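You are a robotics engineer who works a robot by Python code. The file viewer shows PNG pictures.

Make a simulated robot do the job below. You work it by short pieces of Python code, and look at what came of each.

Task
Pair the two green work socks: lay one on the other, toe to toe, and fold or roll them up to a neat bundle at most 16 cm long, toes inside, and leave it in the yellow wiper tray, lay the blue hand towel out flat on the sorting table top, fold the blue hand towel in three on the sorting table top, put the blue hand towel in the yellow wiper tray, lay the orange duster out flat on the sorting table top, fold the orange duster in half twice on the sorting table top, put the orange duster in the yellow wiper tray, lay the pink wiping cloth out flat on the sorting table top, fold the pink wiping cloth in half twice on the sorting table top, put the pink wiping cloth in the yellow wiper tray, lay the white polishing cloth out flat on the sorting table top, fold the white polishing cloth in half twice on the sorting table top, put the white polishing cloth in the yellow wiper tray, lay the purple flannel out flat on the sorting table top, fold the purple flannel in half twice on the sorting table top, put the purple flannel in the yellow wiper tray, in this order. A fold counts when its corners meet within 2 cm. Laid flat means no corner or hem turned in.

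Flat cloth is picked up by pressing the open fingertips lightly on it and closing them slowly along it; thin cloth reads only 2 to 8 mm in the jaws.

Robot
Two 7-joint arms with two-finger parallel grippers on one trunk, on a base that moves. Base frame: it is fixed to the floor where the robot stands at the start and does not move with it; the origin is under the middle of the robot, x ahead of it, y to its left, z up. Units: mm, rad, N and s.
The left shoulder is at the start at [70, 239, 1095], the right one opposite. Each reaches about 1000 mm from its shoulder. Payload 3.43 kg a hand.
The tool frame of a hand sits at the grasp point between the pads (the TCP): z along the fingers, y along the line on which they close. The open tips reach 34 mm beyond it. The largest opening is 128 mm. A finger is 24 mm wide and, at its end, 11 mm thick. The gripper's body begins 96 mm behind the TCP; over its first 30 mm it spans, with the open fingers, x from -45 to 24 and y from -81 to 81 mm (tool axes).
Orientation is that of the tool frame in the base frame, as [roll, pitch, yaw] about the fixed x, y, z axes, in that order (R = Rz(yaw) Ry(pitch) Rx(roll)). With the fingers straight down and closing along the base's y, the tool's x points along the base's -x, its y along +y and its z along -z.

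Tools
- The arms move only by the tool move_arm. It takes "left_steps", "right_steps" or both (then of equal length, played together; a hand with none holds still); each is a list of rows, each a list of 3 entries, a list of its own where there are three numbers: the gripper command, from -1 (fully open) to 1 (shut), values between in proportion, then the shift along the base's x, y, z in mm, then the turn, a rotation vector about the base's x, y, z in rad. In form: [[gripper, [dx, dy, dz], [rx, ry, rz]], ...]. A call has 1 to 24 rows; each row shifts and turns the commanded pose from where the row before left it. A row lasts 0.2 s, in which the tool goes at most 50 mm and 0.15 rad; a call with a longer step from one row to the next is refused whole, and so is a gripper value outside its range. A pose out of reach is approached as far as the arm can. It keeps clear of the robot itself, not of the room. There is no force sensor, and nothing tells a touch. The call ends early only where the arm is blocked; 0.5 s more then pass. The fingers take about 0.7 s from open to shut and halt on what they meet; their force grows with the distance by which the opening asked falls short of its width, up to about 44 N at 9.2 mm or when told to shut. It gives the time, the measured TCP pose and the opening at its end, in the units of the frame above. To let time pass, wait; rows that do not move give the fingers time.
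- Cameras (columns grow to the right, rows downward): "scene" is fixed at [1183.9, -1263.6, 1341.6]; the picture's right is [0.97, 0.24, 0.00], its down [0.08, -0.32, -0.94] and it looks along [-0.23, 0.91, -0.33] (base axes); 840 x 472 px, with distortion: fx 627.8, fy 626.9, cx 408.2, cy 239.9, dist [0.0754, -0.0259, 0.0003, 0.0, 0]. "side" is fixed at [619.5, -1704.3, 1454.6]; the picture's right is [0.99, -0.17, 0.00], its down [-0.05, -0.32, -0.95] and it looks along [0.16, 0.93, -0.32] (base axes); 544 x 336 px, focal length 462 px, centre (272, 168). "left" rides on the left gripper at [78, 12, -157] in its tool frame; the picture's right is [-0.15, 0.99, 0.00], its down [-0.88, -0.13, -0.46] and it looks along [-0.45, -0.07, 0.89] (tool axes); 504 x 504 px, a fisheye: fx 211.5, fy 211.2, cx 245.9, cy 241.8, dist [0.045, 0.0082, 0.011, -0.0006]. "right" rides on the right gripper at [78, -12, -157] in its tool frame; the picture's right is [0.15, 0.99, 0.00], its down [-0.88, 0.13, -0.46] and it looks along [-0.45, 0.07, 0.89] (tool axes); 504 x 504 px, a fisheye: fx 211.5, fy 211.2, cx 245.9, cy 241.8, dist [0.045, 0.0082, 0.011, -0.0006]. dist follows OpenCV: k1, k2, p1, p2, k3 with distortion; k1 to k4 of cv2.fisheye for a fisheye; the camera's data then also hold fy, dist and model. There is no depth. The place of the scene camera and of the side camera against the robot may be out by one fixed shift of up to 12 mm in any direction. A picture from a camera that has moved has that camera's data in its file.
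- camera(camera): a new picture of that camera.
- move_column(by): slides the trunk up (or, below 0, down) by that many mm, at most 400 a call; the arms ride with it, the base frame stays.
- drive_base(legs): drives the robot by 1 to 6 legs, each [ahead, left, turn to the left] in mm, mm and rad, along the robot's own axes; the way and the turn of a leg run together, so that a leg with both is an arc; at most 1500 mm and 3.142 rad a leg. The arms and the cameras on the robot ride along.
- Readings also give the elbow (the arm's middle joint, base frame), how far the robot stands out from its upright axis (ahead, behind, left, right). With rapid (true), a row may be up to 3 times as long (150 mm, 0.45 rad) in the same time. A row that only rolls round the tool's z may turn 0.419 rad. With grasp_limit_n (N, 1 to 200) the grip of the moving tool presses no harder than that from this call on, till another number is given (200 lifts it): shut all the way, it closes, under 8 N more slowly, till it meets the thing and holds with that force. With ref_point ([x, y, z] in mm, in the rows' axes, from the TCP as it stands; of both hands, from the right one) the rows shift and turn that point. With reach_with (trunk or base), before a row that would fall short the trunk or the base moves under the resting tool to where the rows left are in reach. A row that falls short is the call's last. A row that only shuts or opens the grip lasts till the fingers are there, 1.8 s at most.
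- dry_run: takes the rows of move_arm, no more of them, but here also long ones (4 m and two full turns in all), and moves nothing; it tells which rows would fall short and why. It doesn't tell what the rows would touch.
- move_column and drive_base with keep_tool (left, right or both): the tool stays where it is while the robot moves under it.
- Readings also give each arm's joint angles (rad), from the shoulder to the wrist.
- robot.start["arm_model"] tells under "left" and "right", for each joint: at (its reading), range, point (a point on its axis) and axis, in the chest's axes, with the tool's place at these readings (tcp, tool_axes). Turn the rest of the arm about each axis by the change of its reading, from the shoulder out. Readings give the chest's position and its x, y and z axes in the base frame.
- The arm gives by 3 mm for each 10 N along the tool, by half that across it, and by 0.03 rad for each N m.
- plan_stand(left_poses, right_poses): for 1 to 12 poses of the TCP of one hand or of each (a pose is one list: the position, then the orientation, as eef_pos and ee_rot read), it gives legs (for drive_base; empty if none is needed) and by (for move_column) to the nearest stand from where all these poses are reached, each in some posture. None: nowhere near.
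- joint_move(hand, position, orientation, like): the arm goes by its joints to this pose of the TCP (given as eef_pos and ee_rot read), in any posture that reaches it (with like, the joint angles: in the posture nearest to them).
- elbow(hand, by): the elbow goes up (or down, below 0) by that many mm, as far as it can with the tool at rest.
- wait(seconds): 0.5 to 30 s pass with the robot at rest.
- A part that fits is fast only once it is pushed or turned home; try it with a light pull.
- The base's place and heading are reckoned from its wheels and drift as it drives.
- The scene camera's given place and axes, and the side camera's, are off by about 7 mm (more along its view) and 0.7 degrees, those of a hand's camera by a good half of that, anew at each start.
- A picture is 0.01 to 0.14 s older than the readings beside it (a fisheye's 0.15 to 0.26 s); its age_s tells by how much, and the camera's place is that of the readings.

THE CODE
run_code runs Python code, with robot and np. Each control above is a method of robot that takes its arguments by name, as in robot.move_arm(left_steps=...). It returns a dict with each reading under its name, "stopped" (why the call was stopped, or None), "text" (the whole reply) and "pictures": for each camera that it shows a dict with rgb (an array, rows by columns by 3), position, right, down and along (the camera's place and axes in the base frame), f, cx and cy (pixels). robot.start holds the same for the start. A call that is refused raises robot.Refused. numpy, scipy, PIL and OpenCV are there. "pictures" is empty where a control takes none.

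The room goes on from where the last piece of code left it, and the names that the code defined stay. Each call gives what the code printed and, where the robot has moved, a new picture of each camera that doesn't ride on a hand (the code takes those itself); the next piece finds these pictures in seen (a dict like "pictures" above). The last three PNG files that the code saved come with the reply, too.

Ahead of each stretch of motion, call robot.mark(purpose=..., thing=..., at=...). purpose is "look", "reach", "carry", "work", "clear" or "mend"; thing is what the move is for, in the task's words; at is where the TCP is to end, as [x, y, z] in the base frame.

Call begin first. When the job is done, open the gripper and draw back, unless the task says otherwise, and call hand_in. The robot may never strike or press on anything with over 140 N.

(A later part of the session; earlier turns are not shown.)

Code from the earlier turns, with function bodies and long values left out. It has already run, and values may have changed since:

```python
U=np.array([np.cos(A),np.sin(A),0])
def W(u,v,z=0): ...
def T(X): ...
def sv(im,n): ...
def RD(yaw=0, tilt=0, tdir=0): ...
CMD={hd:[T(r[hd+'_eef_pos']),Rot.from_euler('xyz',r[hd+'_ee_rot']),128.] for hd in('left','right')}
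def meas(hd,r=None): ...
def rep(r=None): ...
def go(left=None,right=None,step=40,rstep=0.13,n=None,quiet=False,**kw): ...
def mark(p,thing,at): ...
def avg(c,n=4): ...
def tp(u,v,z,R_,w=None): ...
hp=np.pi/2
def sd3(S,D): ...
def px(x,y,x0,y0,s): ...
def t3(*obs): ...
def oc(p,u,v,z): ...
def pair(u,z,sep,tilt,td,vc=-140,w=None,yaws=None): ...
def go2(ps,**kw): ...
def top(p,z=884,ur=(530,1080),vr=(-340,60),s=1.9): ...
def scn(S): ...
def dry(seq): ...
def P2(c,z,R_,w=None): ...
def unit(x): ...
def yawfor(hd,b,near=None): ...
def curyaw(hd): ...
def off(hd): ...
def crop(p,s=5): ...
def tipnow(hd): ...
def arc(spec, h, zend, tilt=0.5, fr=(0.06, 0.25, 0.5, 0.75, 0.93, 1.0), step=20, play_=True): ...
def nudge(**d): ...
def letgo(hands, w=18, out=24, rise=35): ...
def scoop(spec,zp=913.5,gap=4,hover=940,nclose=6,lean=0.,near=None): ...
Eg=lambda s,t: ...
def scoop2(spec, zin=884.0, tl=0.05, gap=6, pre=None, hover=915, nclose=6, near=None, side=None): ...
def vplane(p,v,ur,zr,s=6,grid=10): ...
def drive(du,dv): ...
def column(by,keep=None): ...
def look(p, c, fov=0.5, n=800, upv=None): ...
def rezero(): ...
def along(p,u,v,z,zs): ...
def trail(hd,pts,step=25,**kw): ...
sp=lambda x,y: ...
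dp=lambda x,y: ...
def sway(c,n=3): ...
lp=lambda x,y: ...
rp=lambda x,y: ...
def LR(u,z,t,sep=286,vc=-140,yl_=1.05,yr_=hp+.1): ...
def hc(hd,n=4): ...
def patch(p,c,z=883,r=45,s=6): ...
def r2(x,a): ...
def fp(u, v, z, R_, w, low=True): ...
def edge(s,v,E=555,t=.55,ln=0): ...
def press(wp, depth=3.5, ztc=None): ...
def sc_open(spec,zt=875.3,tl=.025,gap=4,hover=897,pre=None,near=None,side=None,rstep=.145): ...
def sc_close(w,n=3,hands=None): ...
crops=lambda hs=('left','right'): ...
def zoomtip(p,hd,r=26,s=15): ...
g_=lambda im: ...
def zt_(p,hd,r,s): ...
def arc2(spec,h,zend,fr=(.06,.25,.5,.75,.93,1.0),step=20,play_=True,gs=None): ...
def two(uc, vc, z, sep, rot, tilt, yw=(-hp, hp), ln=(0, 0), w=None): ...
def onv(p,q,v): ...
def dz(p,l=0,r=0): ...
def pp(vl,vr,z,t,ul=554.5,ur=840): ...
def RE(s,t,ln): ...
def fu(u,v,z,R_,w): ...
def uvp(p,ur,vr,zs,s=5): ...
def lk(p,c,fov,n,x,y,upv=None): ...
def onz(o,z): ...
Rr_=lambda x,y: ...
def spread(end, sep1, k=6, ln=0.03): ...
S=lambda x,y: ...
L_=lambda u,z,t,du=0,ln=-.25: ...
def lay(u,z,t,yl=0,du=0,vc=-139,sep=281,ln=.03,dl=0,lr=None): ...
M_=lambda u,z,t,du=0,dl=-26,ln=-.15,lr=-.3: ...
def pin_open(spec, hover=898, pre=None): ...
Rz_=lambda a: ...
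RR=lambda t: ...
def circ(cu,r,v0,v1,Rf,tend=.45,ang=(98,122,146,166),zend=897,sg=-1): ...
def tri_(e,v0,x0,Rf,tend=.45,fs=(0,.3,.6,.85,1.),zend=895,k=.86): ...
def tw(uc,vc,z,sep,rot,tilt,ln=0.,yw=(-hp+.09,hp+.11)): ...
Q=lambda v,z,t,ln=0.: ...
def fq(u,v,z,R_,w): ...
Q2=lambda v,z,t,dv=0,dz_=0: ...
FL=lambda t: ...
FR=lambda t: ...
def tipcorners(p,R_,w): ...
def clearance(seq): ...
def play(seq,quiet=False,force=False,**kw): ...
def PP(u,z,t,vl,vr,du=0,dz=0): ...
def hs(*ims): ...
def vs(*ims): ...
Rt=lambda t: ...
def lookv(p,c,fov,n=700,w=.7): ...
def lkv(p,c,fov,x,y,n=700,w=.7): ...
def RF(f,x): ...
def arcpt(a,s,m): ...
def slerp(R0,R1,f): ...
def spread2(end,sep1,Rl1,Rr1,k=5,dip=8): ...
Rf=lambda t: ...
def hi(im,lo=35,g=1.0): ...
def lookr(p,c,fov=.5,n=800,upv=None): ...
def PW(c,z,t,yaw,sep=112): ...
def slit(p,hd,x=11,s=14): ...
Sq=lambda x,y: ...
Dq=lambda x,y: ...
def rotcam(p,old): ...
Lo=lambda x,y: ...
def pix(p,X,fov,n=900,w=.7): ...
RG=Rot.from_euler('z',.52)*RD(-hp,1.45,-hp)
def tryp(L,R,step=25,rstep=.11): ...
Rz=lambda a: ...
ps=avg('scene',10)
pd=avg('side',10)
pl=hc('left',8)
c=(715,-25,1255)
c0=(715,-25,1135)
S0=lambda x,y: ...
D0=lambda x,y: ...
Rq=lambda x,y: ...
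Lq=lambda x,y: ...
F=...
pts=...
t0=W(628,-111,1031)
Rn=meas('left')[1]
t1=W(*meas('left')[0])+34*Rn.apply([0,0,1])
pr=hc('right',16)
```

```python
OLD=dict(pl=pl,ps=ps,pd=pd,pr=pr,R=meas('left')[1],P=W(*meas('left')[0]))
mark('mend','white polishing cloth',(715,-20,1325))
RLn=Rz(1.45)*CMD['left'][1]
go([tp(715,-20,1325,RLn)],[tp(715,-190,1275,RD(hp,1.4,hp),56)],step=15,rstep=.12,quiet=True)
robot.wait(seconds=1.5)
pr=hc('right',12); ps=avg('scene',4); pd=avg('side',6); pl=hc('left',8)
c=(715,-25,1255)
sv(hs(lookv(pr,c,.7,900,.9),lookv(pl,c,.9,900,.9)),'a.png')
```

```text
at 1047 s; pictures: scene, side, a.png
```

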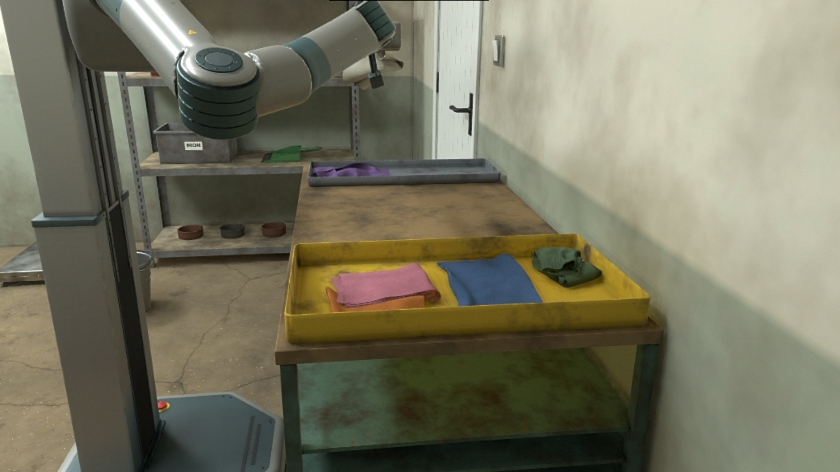

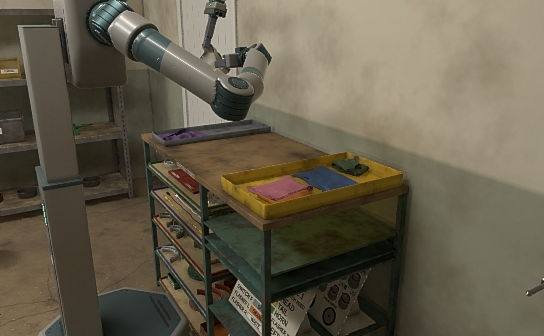

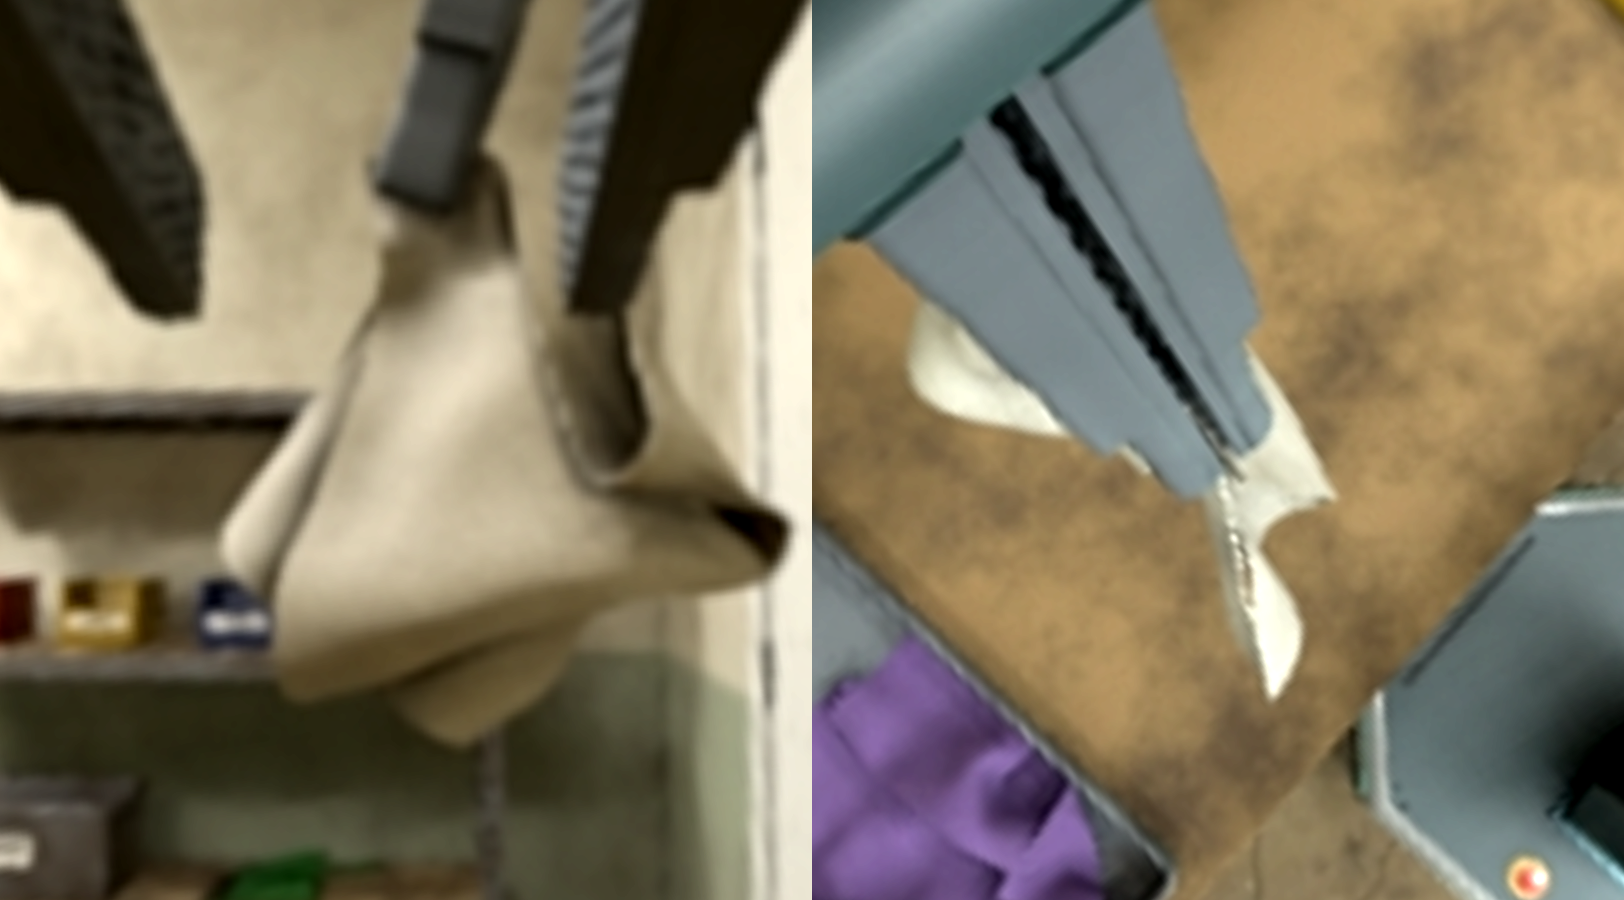

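```python
def rotcam(p,old,hd='left'):
    R1=meas(hd)[1]; P1=W(*meas(hd)[0]); D=R1*old['R'].inv(); q=dict(p)
    q['position']=P1+D.apply(p['position']-old['P'])
    for k in ('right','down','along'): q[k]=D.apply(p[k])
    return q
pro=rotcam(OLD['pr'],OLD)
Ro=lambda x,y:(pro,lk(OLD['pr'],c,.7,900,x,y)[1]); Rn_=lambda x,y:lkv(pr,c,.7,x,y,900,.9)
for k,a,b in [('loop',(303,297),(788,530)),('top',(470,80),(625,312)),('lowl',(335,425),(283,690)),('bot',(485,595),(462,745)),('jaw',(490,68),(430,205)),('lowr',(597,457),(720,570)),('right',(665,365),(700,500))]:
    print(k,t3(Ro(*a),Rn_(*b)))
print('U',onv(*Rn_(600,490),-40),'fin',t3(Rn_(223,545),lkv(pl,c,.9,1272-810,700,900,.9)),'w',t3(Rn_(283,690),lkv(pl,c,.9,1337-810,497,900,.9)))
sv(hs(look(pr,(780,-50,1255),.4,900),look(ps,(780,-50,1235),.12,900)),'a.png')
```

```text
loop (array([ 814.1,  -64.1, 1240.5]), [9.2, 9.2])
top (array([ 780.5,  -22.8, 1302. ]), [7.2, 7.2])
lowl (array([ 684.8,  -59.5, 1206.3]), [15.9, 15.9])
bot (array([ 730.9,  -14.8, 1171.9]), [2.0, 2.0])
jaw (array([ 721.9,  -12.4, 1329.7]), [0.1, 0.1])
lowr (array([ 809.8,    2.3, 1217.3]), [2.8, 2.8])
right (array([ 807.2,   18.6, 1238.9]), [3.1, 3.1])
U [ 768.7  -40.  1242.6] fin (array([ 654.2,   19. , 1227.8]), [0.7, 0.7]) w (array([ 679.3,  -43.9, 1188.8]), [3.3, 3.3])
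at 1047 s; pictures: a.png
```

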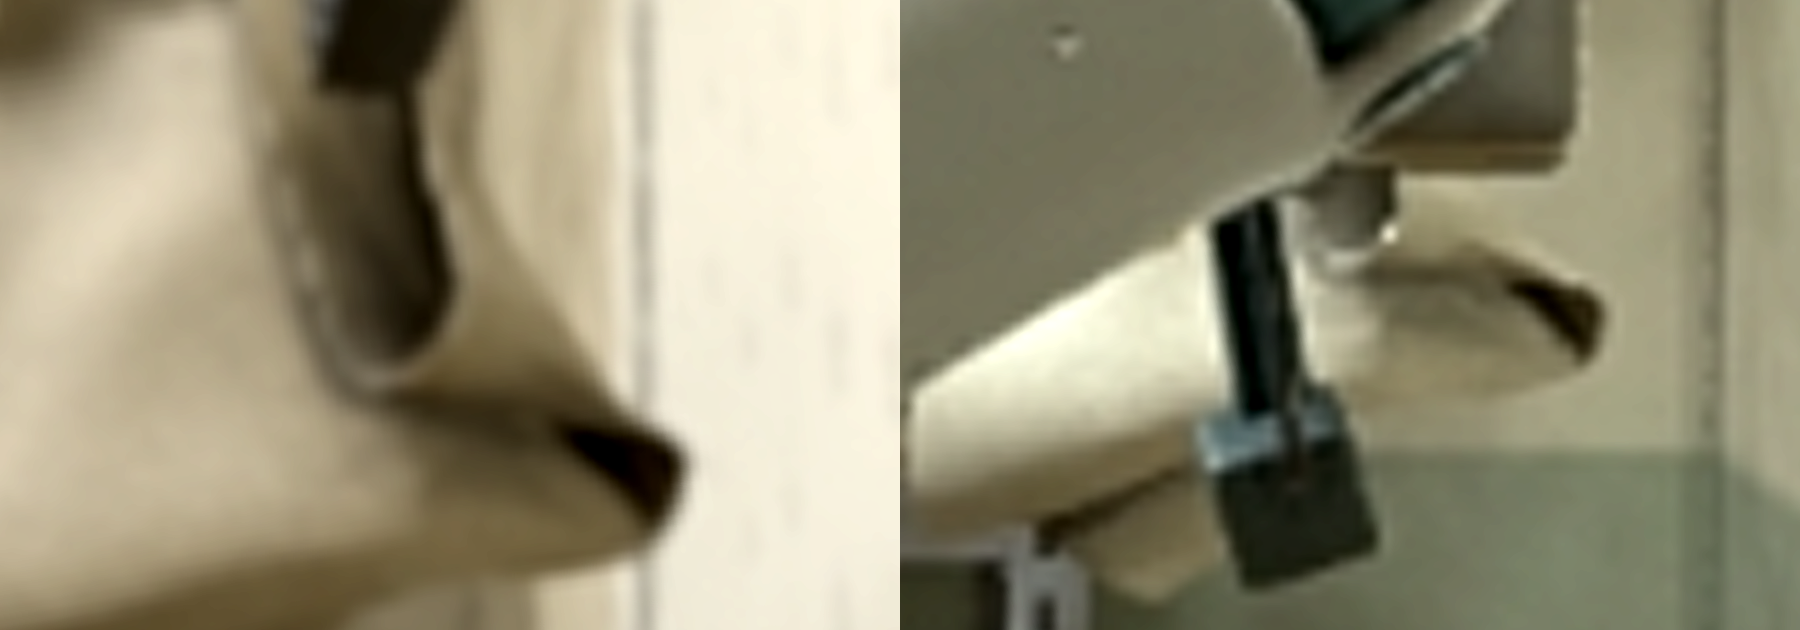

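```python
pr=hc('right',20); pl=hc('left',16); pd=avg('side',16)
cj=(735,-20,1310)
sv(hs(lookv(pr,cj,.33,900,1),lookv(OLD['pr'],(720,-30,1310),.33,900,1)),'a.png')
sv(hs(lookv(pd,(725,-20,1300),.09,900,1),vs(slit(pl,'left'),slit(pl,'left',-11))),'b.png')
```

```text
at 1047 s; pictures: a.png, b.png
```

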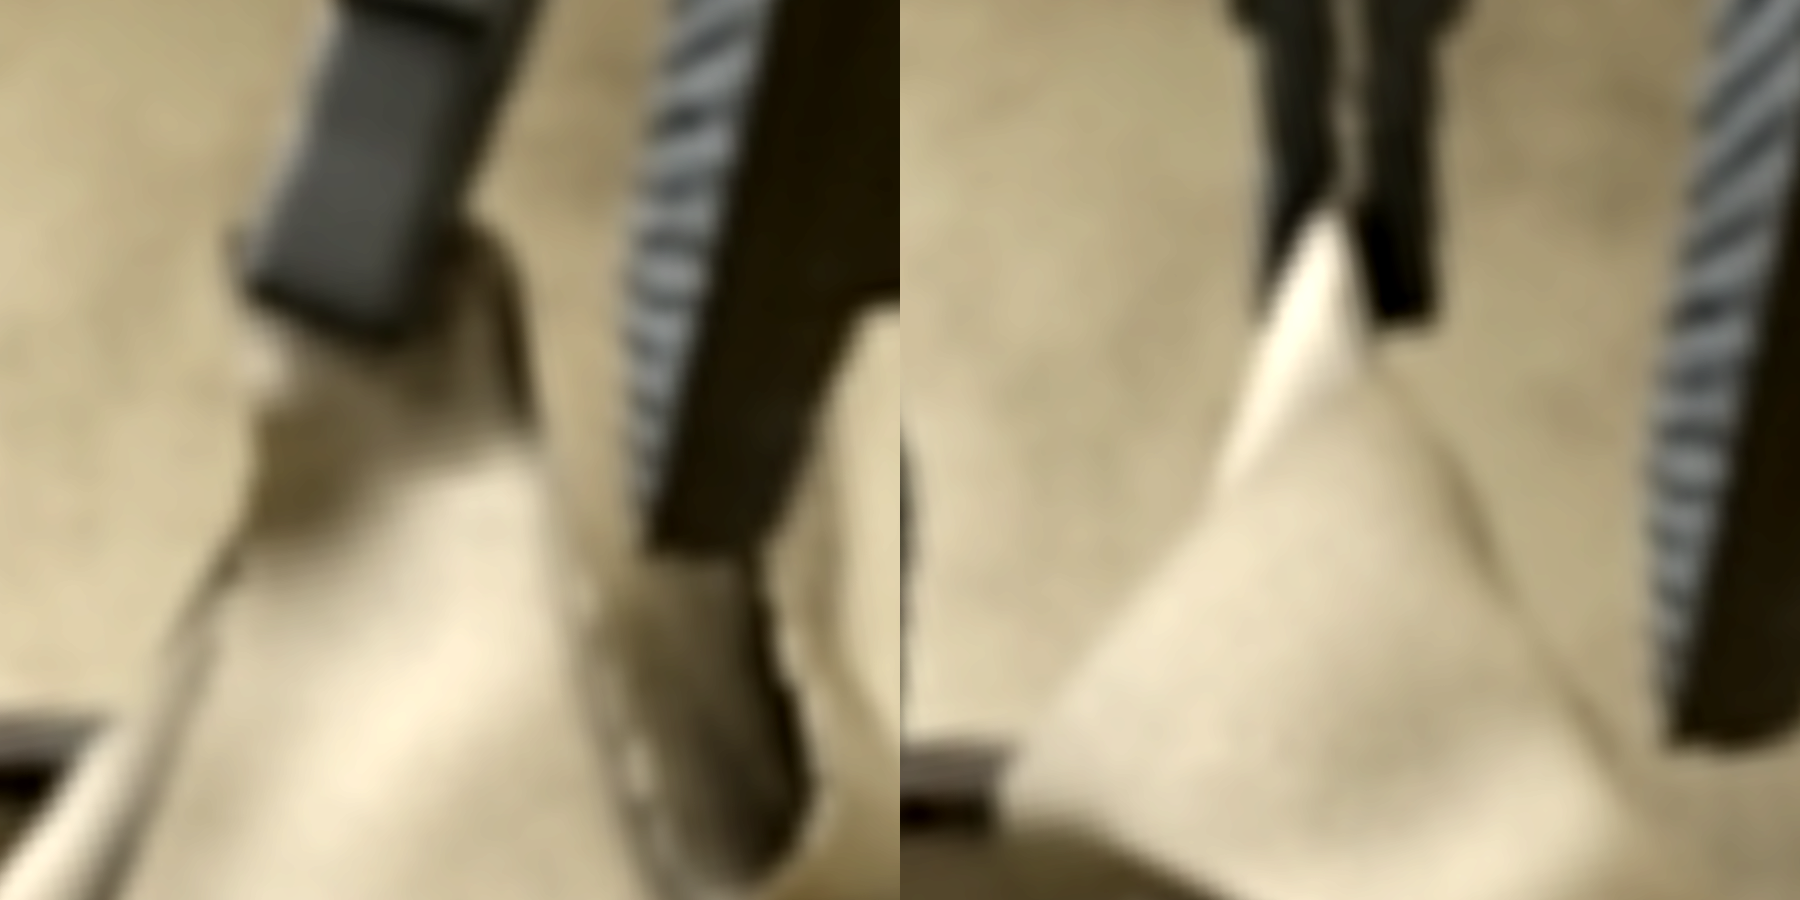

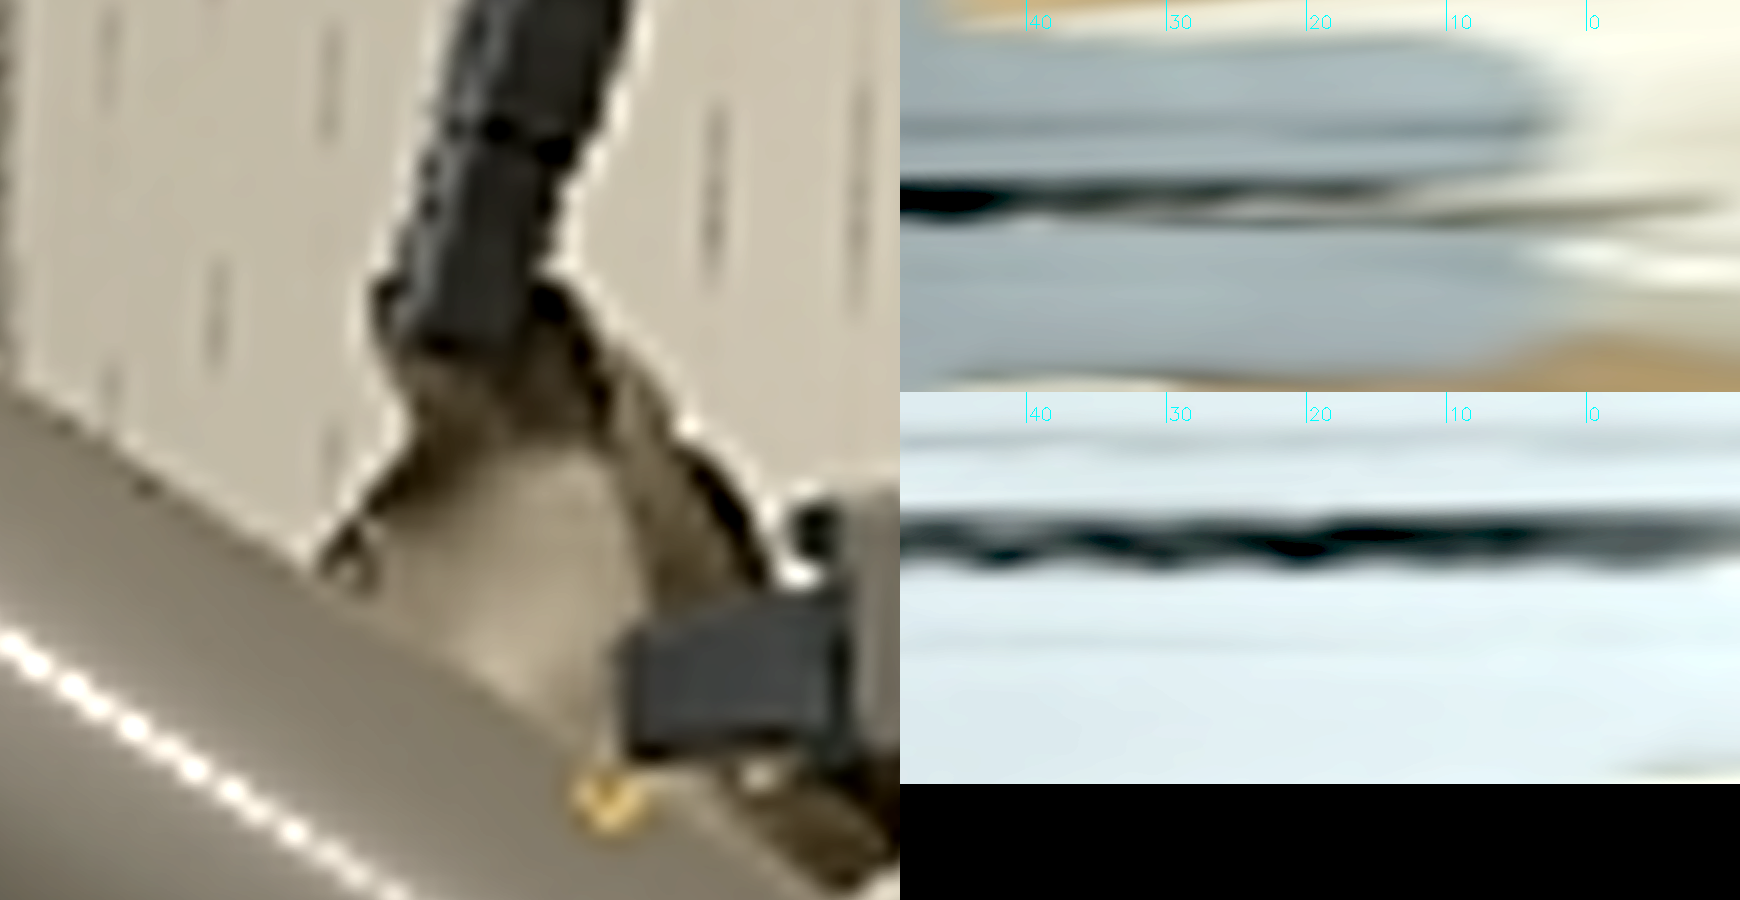

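```python
OLD2=dict(pl=pl,ps=ps,pd=pd,pr=pr,R=meas('left')[1],P=W(*meas('left')[0]))
mark('mend','white polishing cloth',(715,-20,1325))
RLn=RD(-hp,-.3,-hp)
go([tp(715,-20,1325,Rz(.1)*RLn),tp(715,-20,1325,Rz(-1.3)*RLn)],[tp(715,-205,1265,RD(hp,1.4,hp),70),None],step=15,rstep=.14,quiet=True)
robot.wait(seconds=1.5)
pr=hc('right',12); ps=avg('scene',4); pd=avg('side',6); pl=hc('left',8)
sv(hs(lookv(pr,c,.7,900,.9),lookv(pl,c,.9,900,.9)),'a.png')
```

```text
at 1053 s; pictures: scene, side, a.png
```

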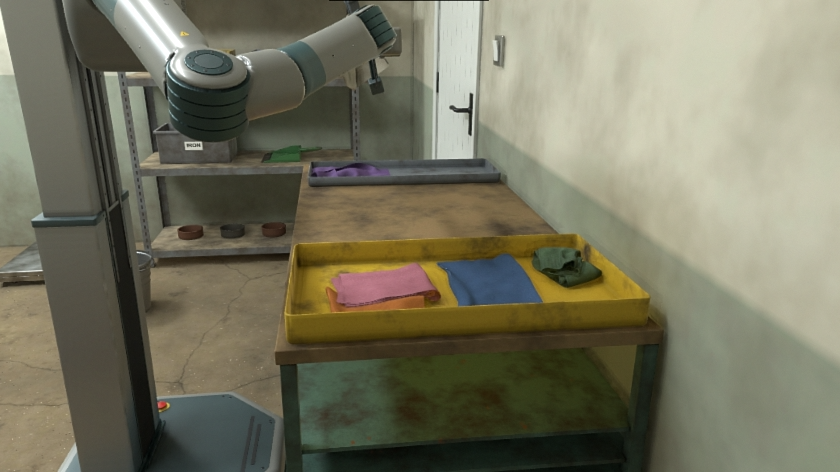

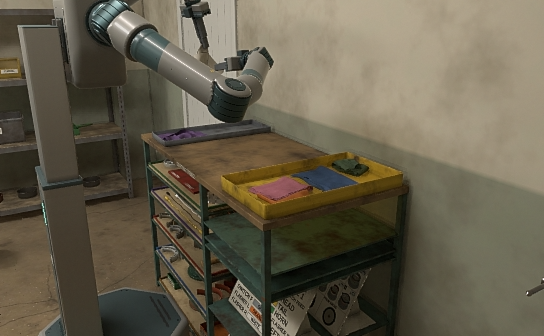

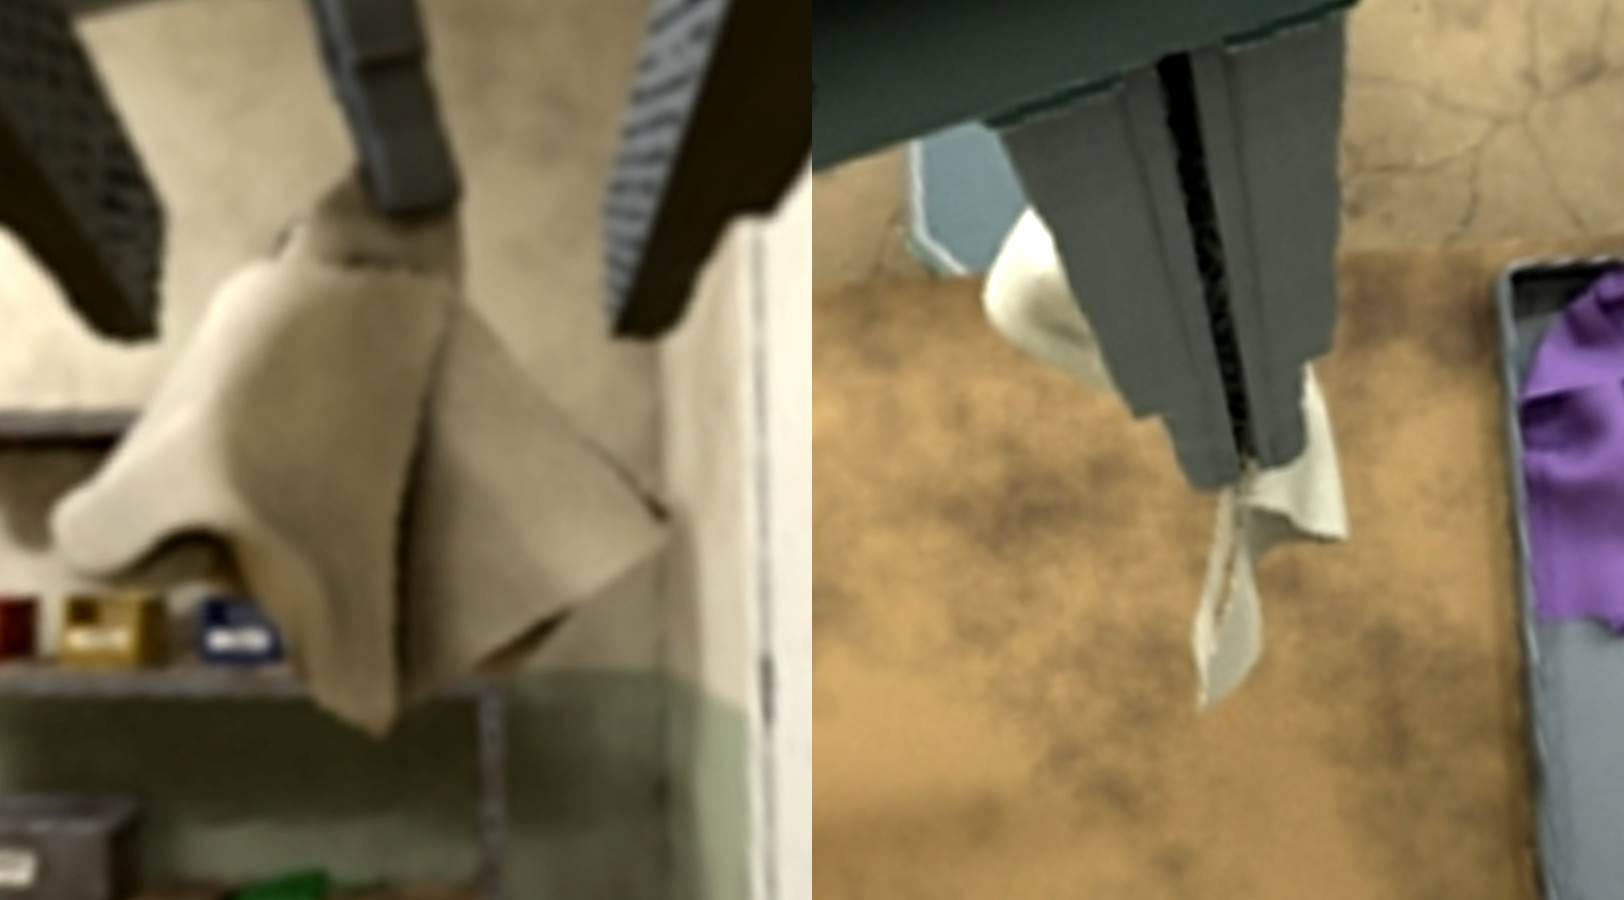

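```python
OLD3=dict(pl=pl,ps=ps,pd=pd,pr=pr,R=meas('left')[1],P=W(*meas('left')[0]))
mark('mend','white polishing cloth',(720,-20,1185))
RR=RD(hp,1.4,hp)
go([tp(715,-20,1325,RLn)],[tp(720,-110,1178,RR,60)],step=15,rstep=.13,quiet=True)
robot.wait(seconds=1.5)
pr=hc('right',12); ps=avg('scene',4); pd=avg('side',6); pl=hc('left',8)
c4=(720,-25,1195)
sv(hs(lookv(pr,c4,.6,900,.9),lookv(pd,c4,.14,900,.9)),'a.png')
```

```text
at 1057 s; pictures: scene, side, a.png
```

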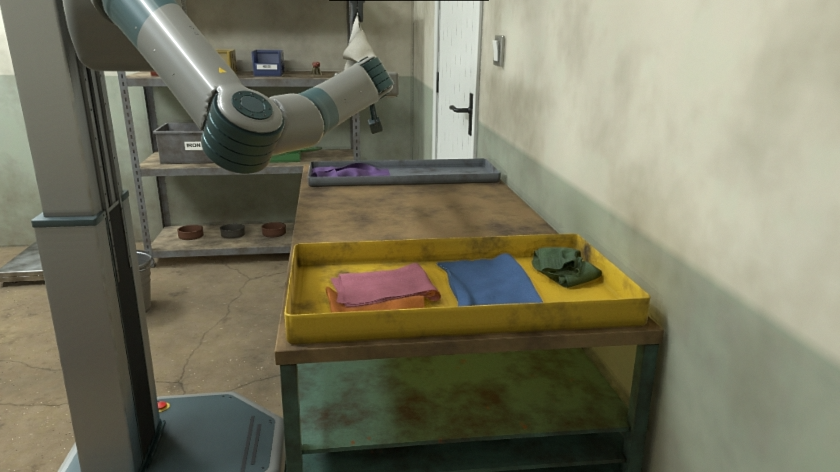

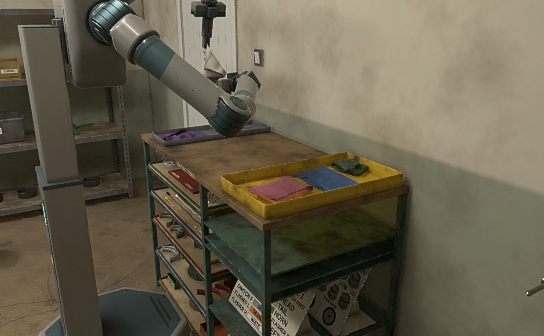

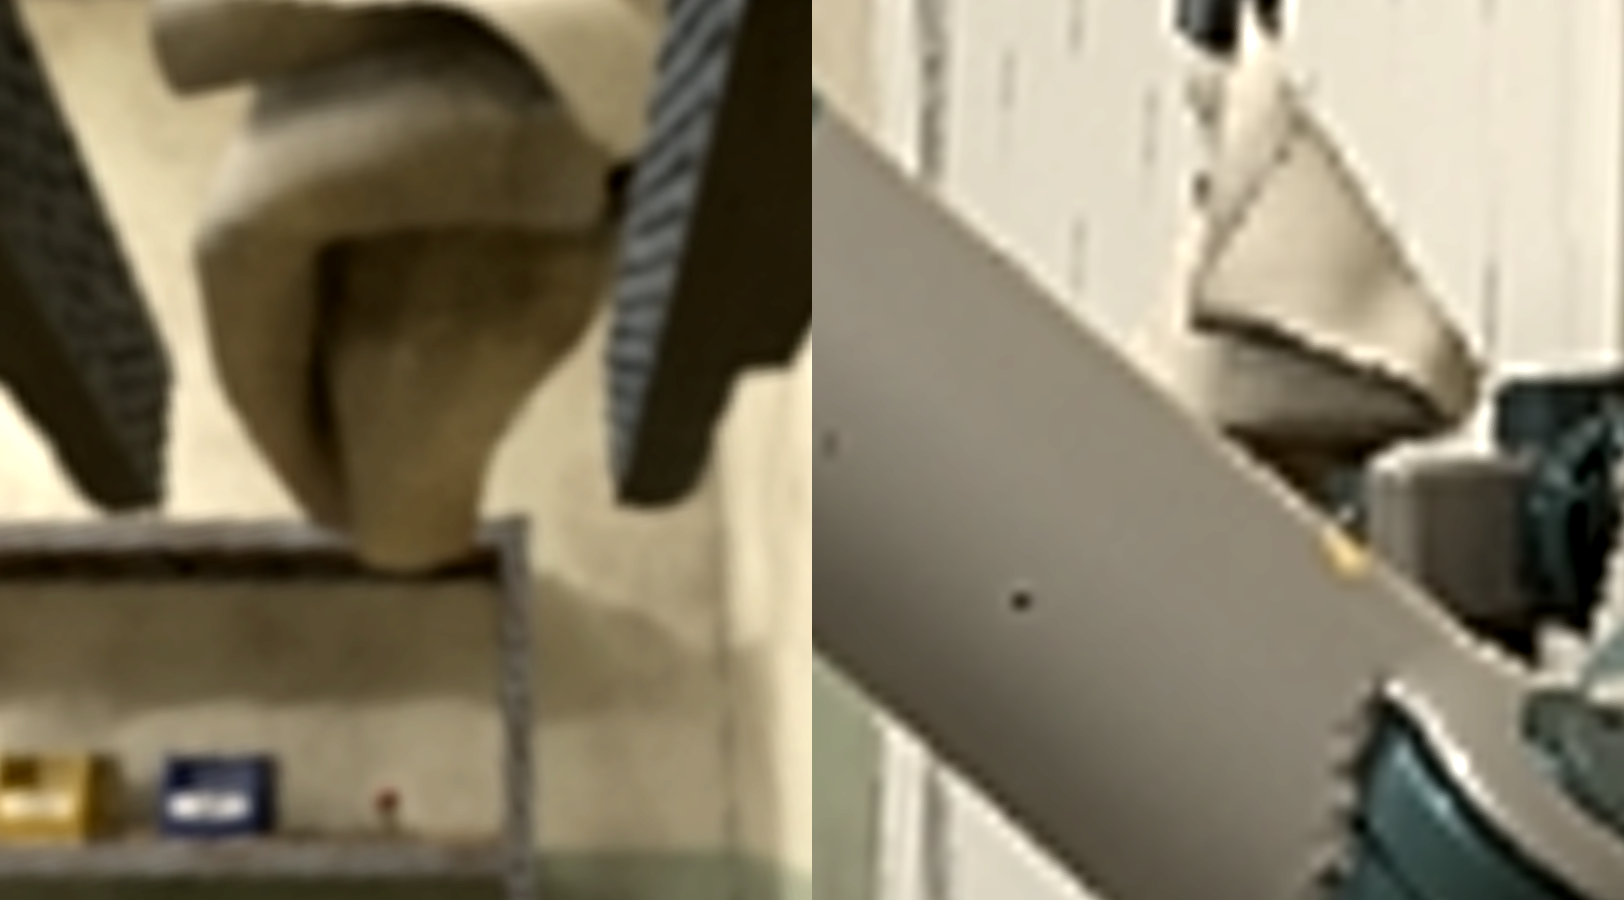

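```python
p3=rotcam(OLD3['pr'],OLD3); p2=rotcam(OLD2['pr'],OLD2)
O3=lambda x,y:(p3,lkv(OLD3['pr'],c,.7,x,y,900,.9)[1]); O2=lambda x,y:(p2,lkv(OLD2['pr'],c,.7,x,y,900,.9)[1])
N=lambda x,y:lkv(pr,c4,.6,x,y,900,.9)
print(t3(N(420,570),O3(380,740)),t3(N(420,570),O2(462,745)),t3(O3(380,740),O2(462,745)))
for xy in [(315,700),(290,650),(400,690),(240,560)]: 
    print(xy,t3(N(410,500),O3(*xy)))
for xy in [(350,520),(482,520),(335,420),(510,420),(270,450),(200,260)]: print(xy,onv(*N(*xy),-40))
print(tipnow('right'),meas('right')[0]-CMD['right'][0])
```

```text
(array([ 722.9,  -31.4, 1170.8]), [0.6, 0.6]) (array([ 723.3,  -35.4, 1170.3]), [0.6, 0.6]) (array([ 729.2,  -33.9, 1171.1]), [1.5, 1.5])
(315, 700) (array([ 721.6,  -50.2, 1181.7]), [1.4, 1.4])
(290, 650) (array([ 721.2,  -56.1, 1188.4]), [9.1, 9.1])
(400, 690) (array([ 720.9,  -25.1, 1185.2]), [0.3, 0.3])
(240, 560) (array([ 722.2,  -68.6, 1200.4]), [23.2, 23.2])
(350, 520) [ 710.3  -40.  1178.4]
(482, 520) [ 734.8  -40.  1178.3]
(335, 420) [ 707.3  -40.  1197.5]
(510, 420) [ 740.2  -40.  1197.2]
(270, 450) [ 695.1  -40.  1191.9]
(200, 260) [ 680.8  -40.  1229.6]
[ 720. -110. 1178.] [-1.48145849 -0.38114185  0.92111714]
at 1057 s; pictures: none, as the robot has not moved
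```

```python
go(None,[tp(724,-60,1179,RR,44),tp(724,-25,1179,RR,42),tp(724,-25,1179,RR,0)],step=[18,10,10],n=[0,0,4],quiet=True); rep()
if meas('right')[2]>1.2:
    go([None,tp(715,-15,1335,RD(-hp,-.2,-hp))],[tp(735,-75,1150,RR),tp(725,-140,1095,RD(hp,1.5,hp))],step=[12,12],quiet=True); rep()
pr=hc('right',8); ps=avg('scene',6); pd=avg('side',6); pl=hc('left',8)
c4=(720,-70,1210)
sv(hs(lookv(pr,c4,1.0,900,.7),lookv(ps,c4,.3,900,.7),lookv(pd,c4,.24,900,.7)),'a.png')
sv(look(pl,c4,1.0,900,upv=U),'b.png')
```

```text
left [ 717.8  -32.1 1358.6] err [ 2.8 -2.1  1.1] rot 0.004 w 1.7 q [2.14, 0.37, -1.85, 1.92, 2.01, -1.65, -0.14]
right [ 725.   -60.1 1184.6] err [ 1.  -1.6 -0.2] rot 0.006 w 2.3 q [0.78, 0.56, -1.08, 1.95, 1.8, -0.58, -0.84]
t 1066.6 stopped None chest z 1430.4
left [ 717.2  -23.7 1371. ] err [ 2.2 -2.   2.7] rot 0.005 w 1.7 q [2.15, 0.44, -1.82, 1.94, 2.03, -1.61, -0.17]
right [ 725.6 -174.7 1098.7] err [ 0.6 -0.7  1.3] rot 0.010 w 0.1 q [0.46, 0.66, -0.8, 1.76, 2.2, -0.84, -1.44]
t 1069.7 stopped None chest z 1430.0
at 1071 s; pictures: scene, side, a.png, b.png
```

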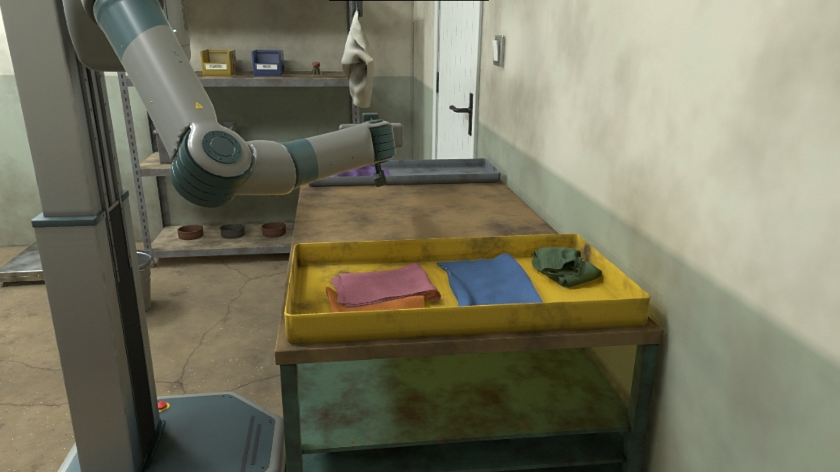

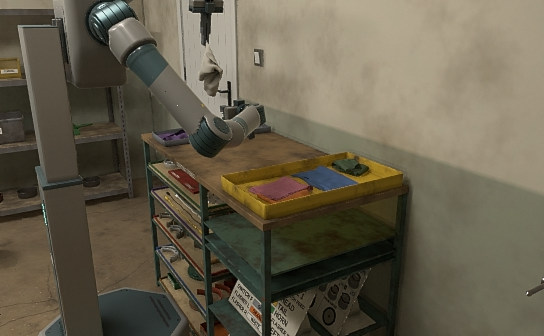

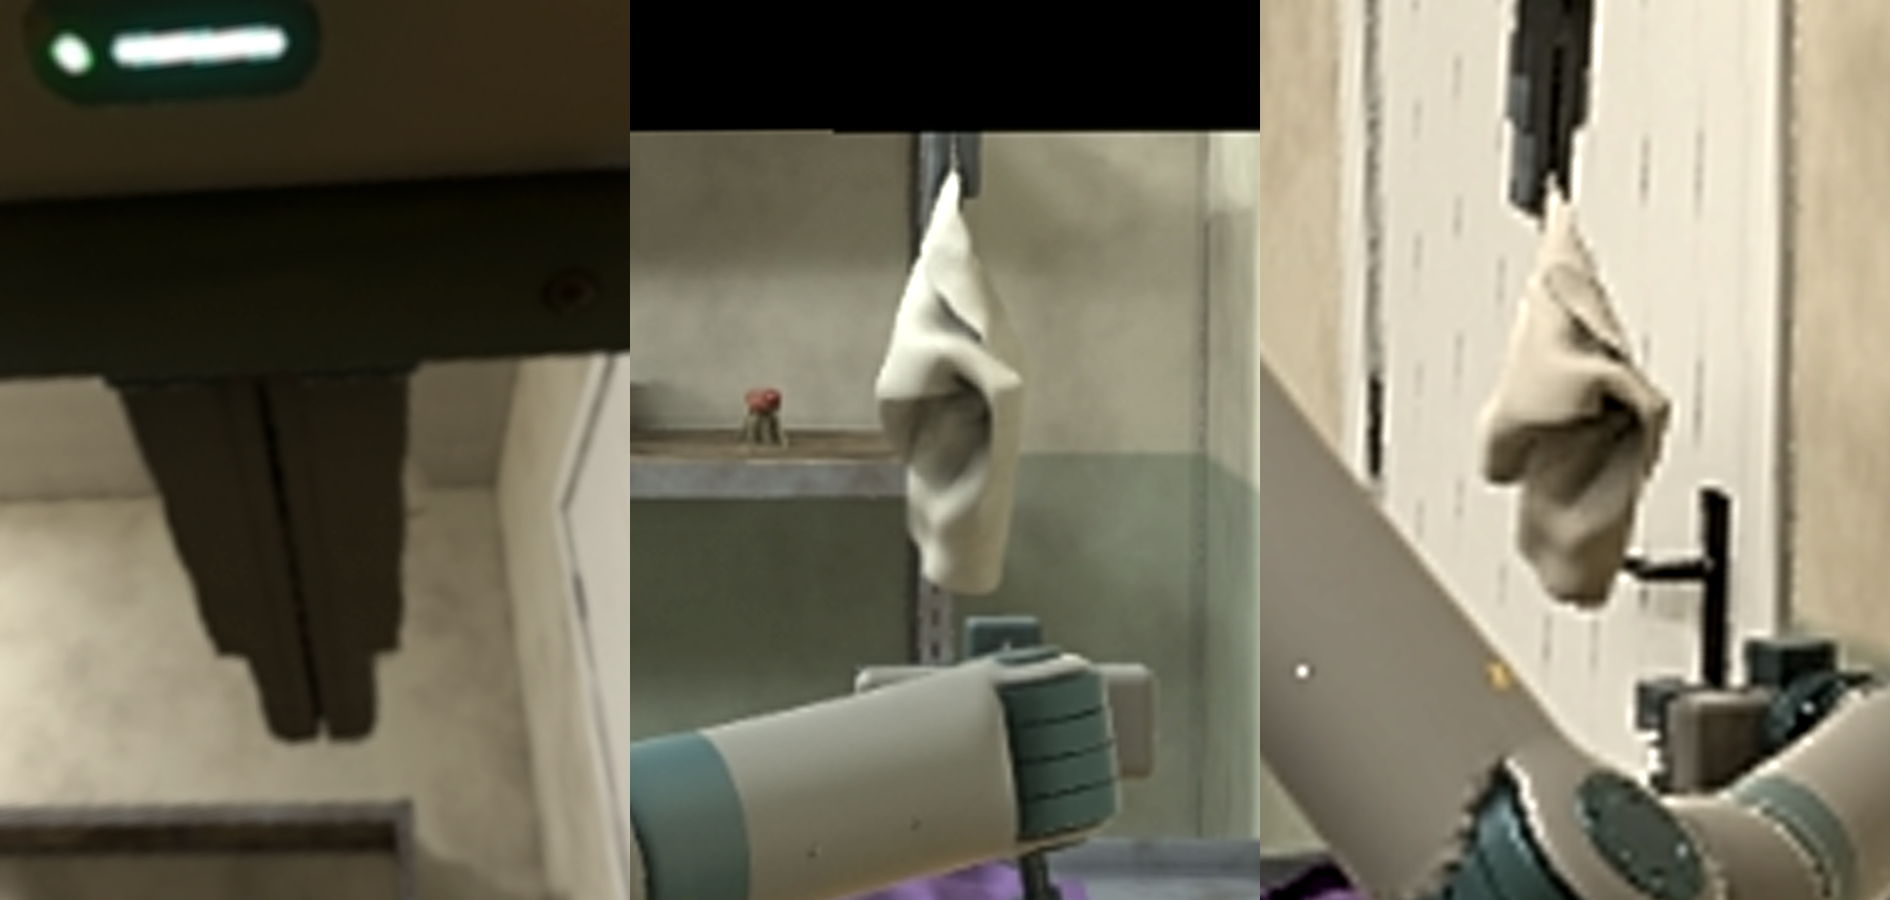

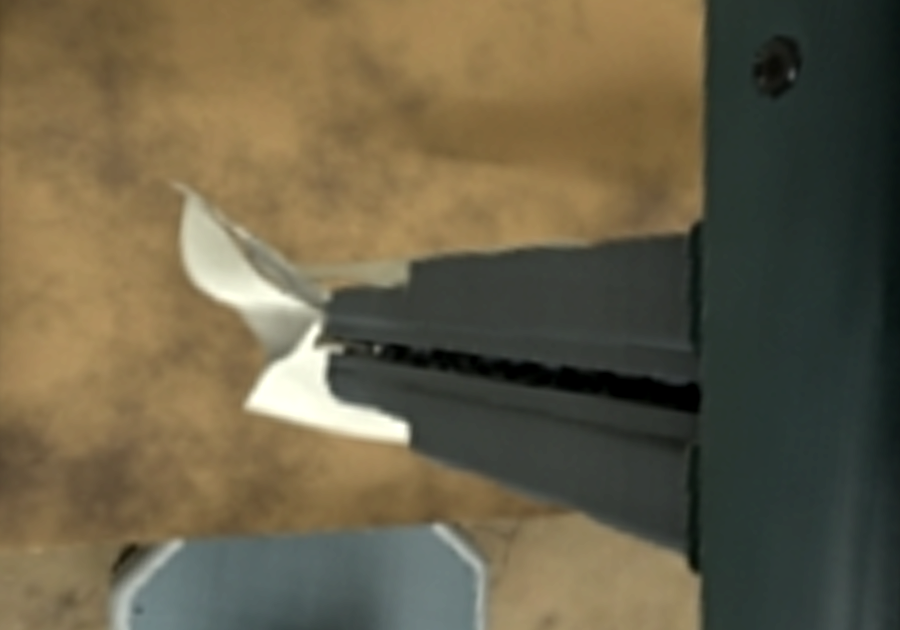

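```python
mark('mend','white polishing cloth',(722,-20,1150))
go(None,[tp(722,-105,1148,RR,60)],step=15,quiet=True)
pr=hc('right',10); pd=avg('side',6)
c5=(720,-25,1185)
sv(hs(lookv(pr,c5,.7,900,.9),lookv(pd,c5,.14,900,.9)),'a.png')
print(t3(lkv(ps,c4,.3,965-630,595,900,.7),lkv(pd,c4,.24,1575-1260,605,900,.7)))
```

```text
(array([ 731.8,  -44.2, 1127.7]), [3.2, 3.2])
at 1073 s; pictures: scene, side, a.png
```

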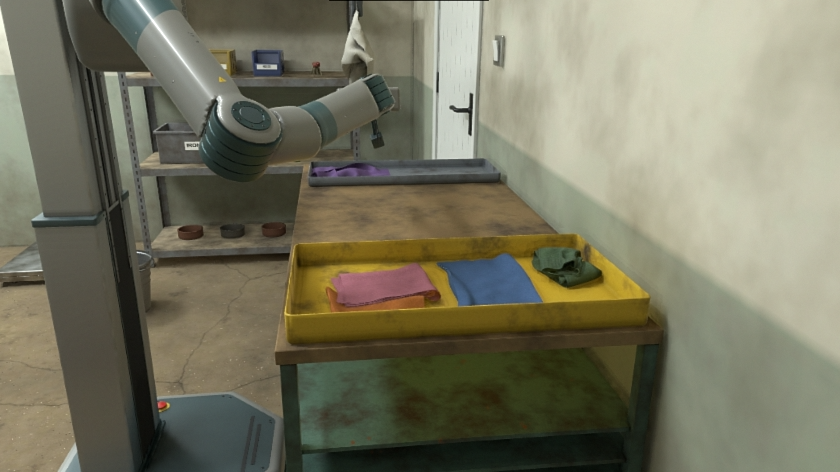

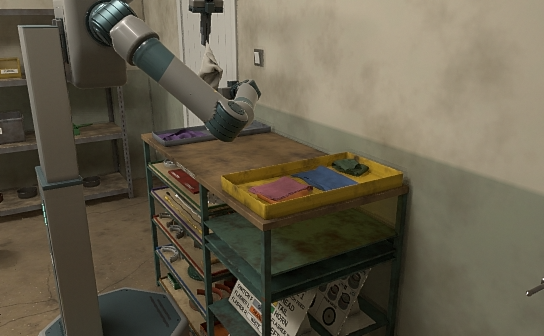

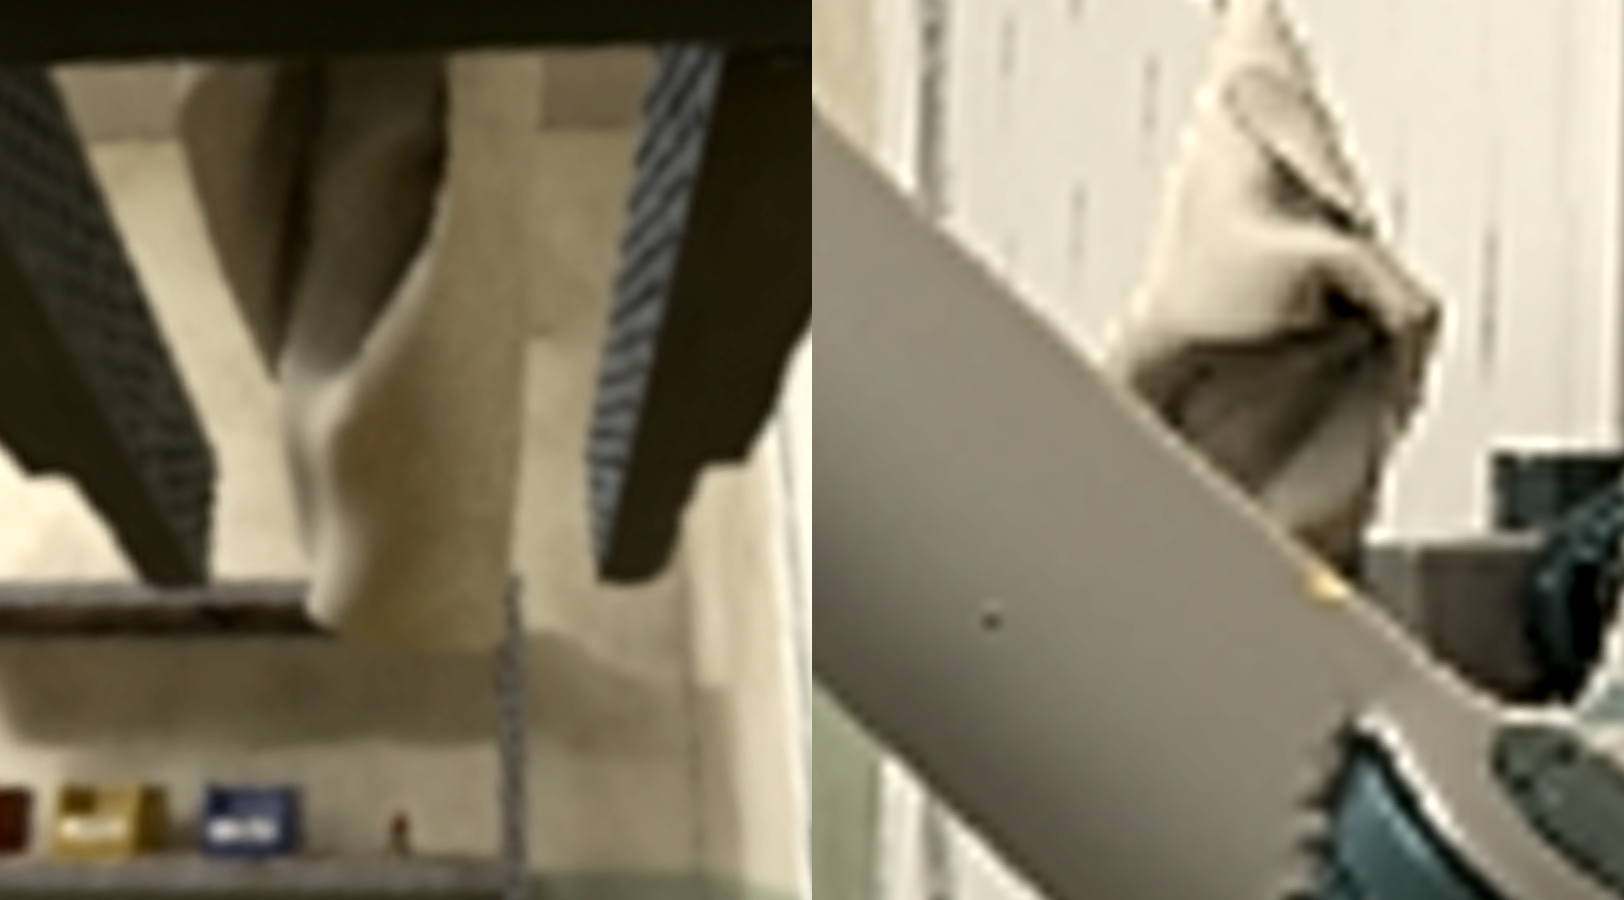

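```python
print(t3(lkv(pr,c5,.7,330,430,900,.9),lkv(ps,c4,.3,935-630,522,900,.7)),t3(lkv(pr,c5,.7,330,430,900,.9),lkv(pd,c4,.24,1550-1260,525,900,.7)))
print(onv(*lkv(pr,c5,.7,320,620,900,.9),-45),onv(*lkv(pr,c5,.7,500,645,900,.9),-30))
go(None,[tp(719,-20,1150,RR,62),tp(714,-20,1150,RR,0)],step=[14,10],n=[0,5],quiet=True); print(meas('right')[2])
pr=hc('right',6); sv(lookv(pr,c5,.7,900,.9),'b.png')
```

```text
(array([ 711.7,  -83.6, 1172.9]), [3.0, 3.0]) (array([ 706.5,  -72.8, 1173.6]), [2.0, 2.0])
[ 703.2  -45.  1142.5] [ 740.8  -30.  1139.1]
2.6
at 1087 s; pictures: scene, side, b.png
```

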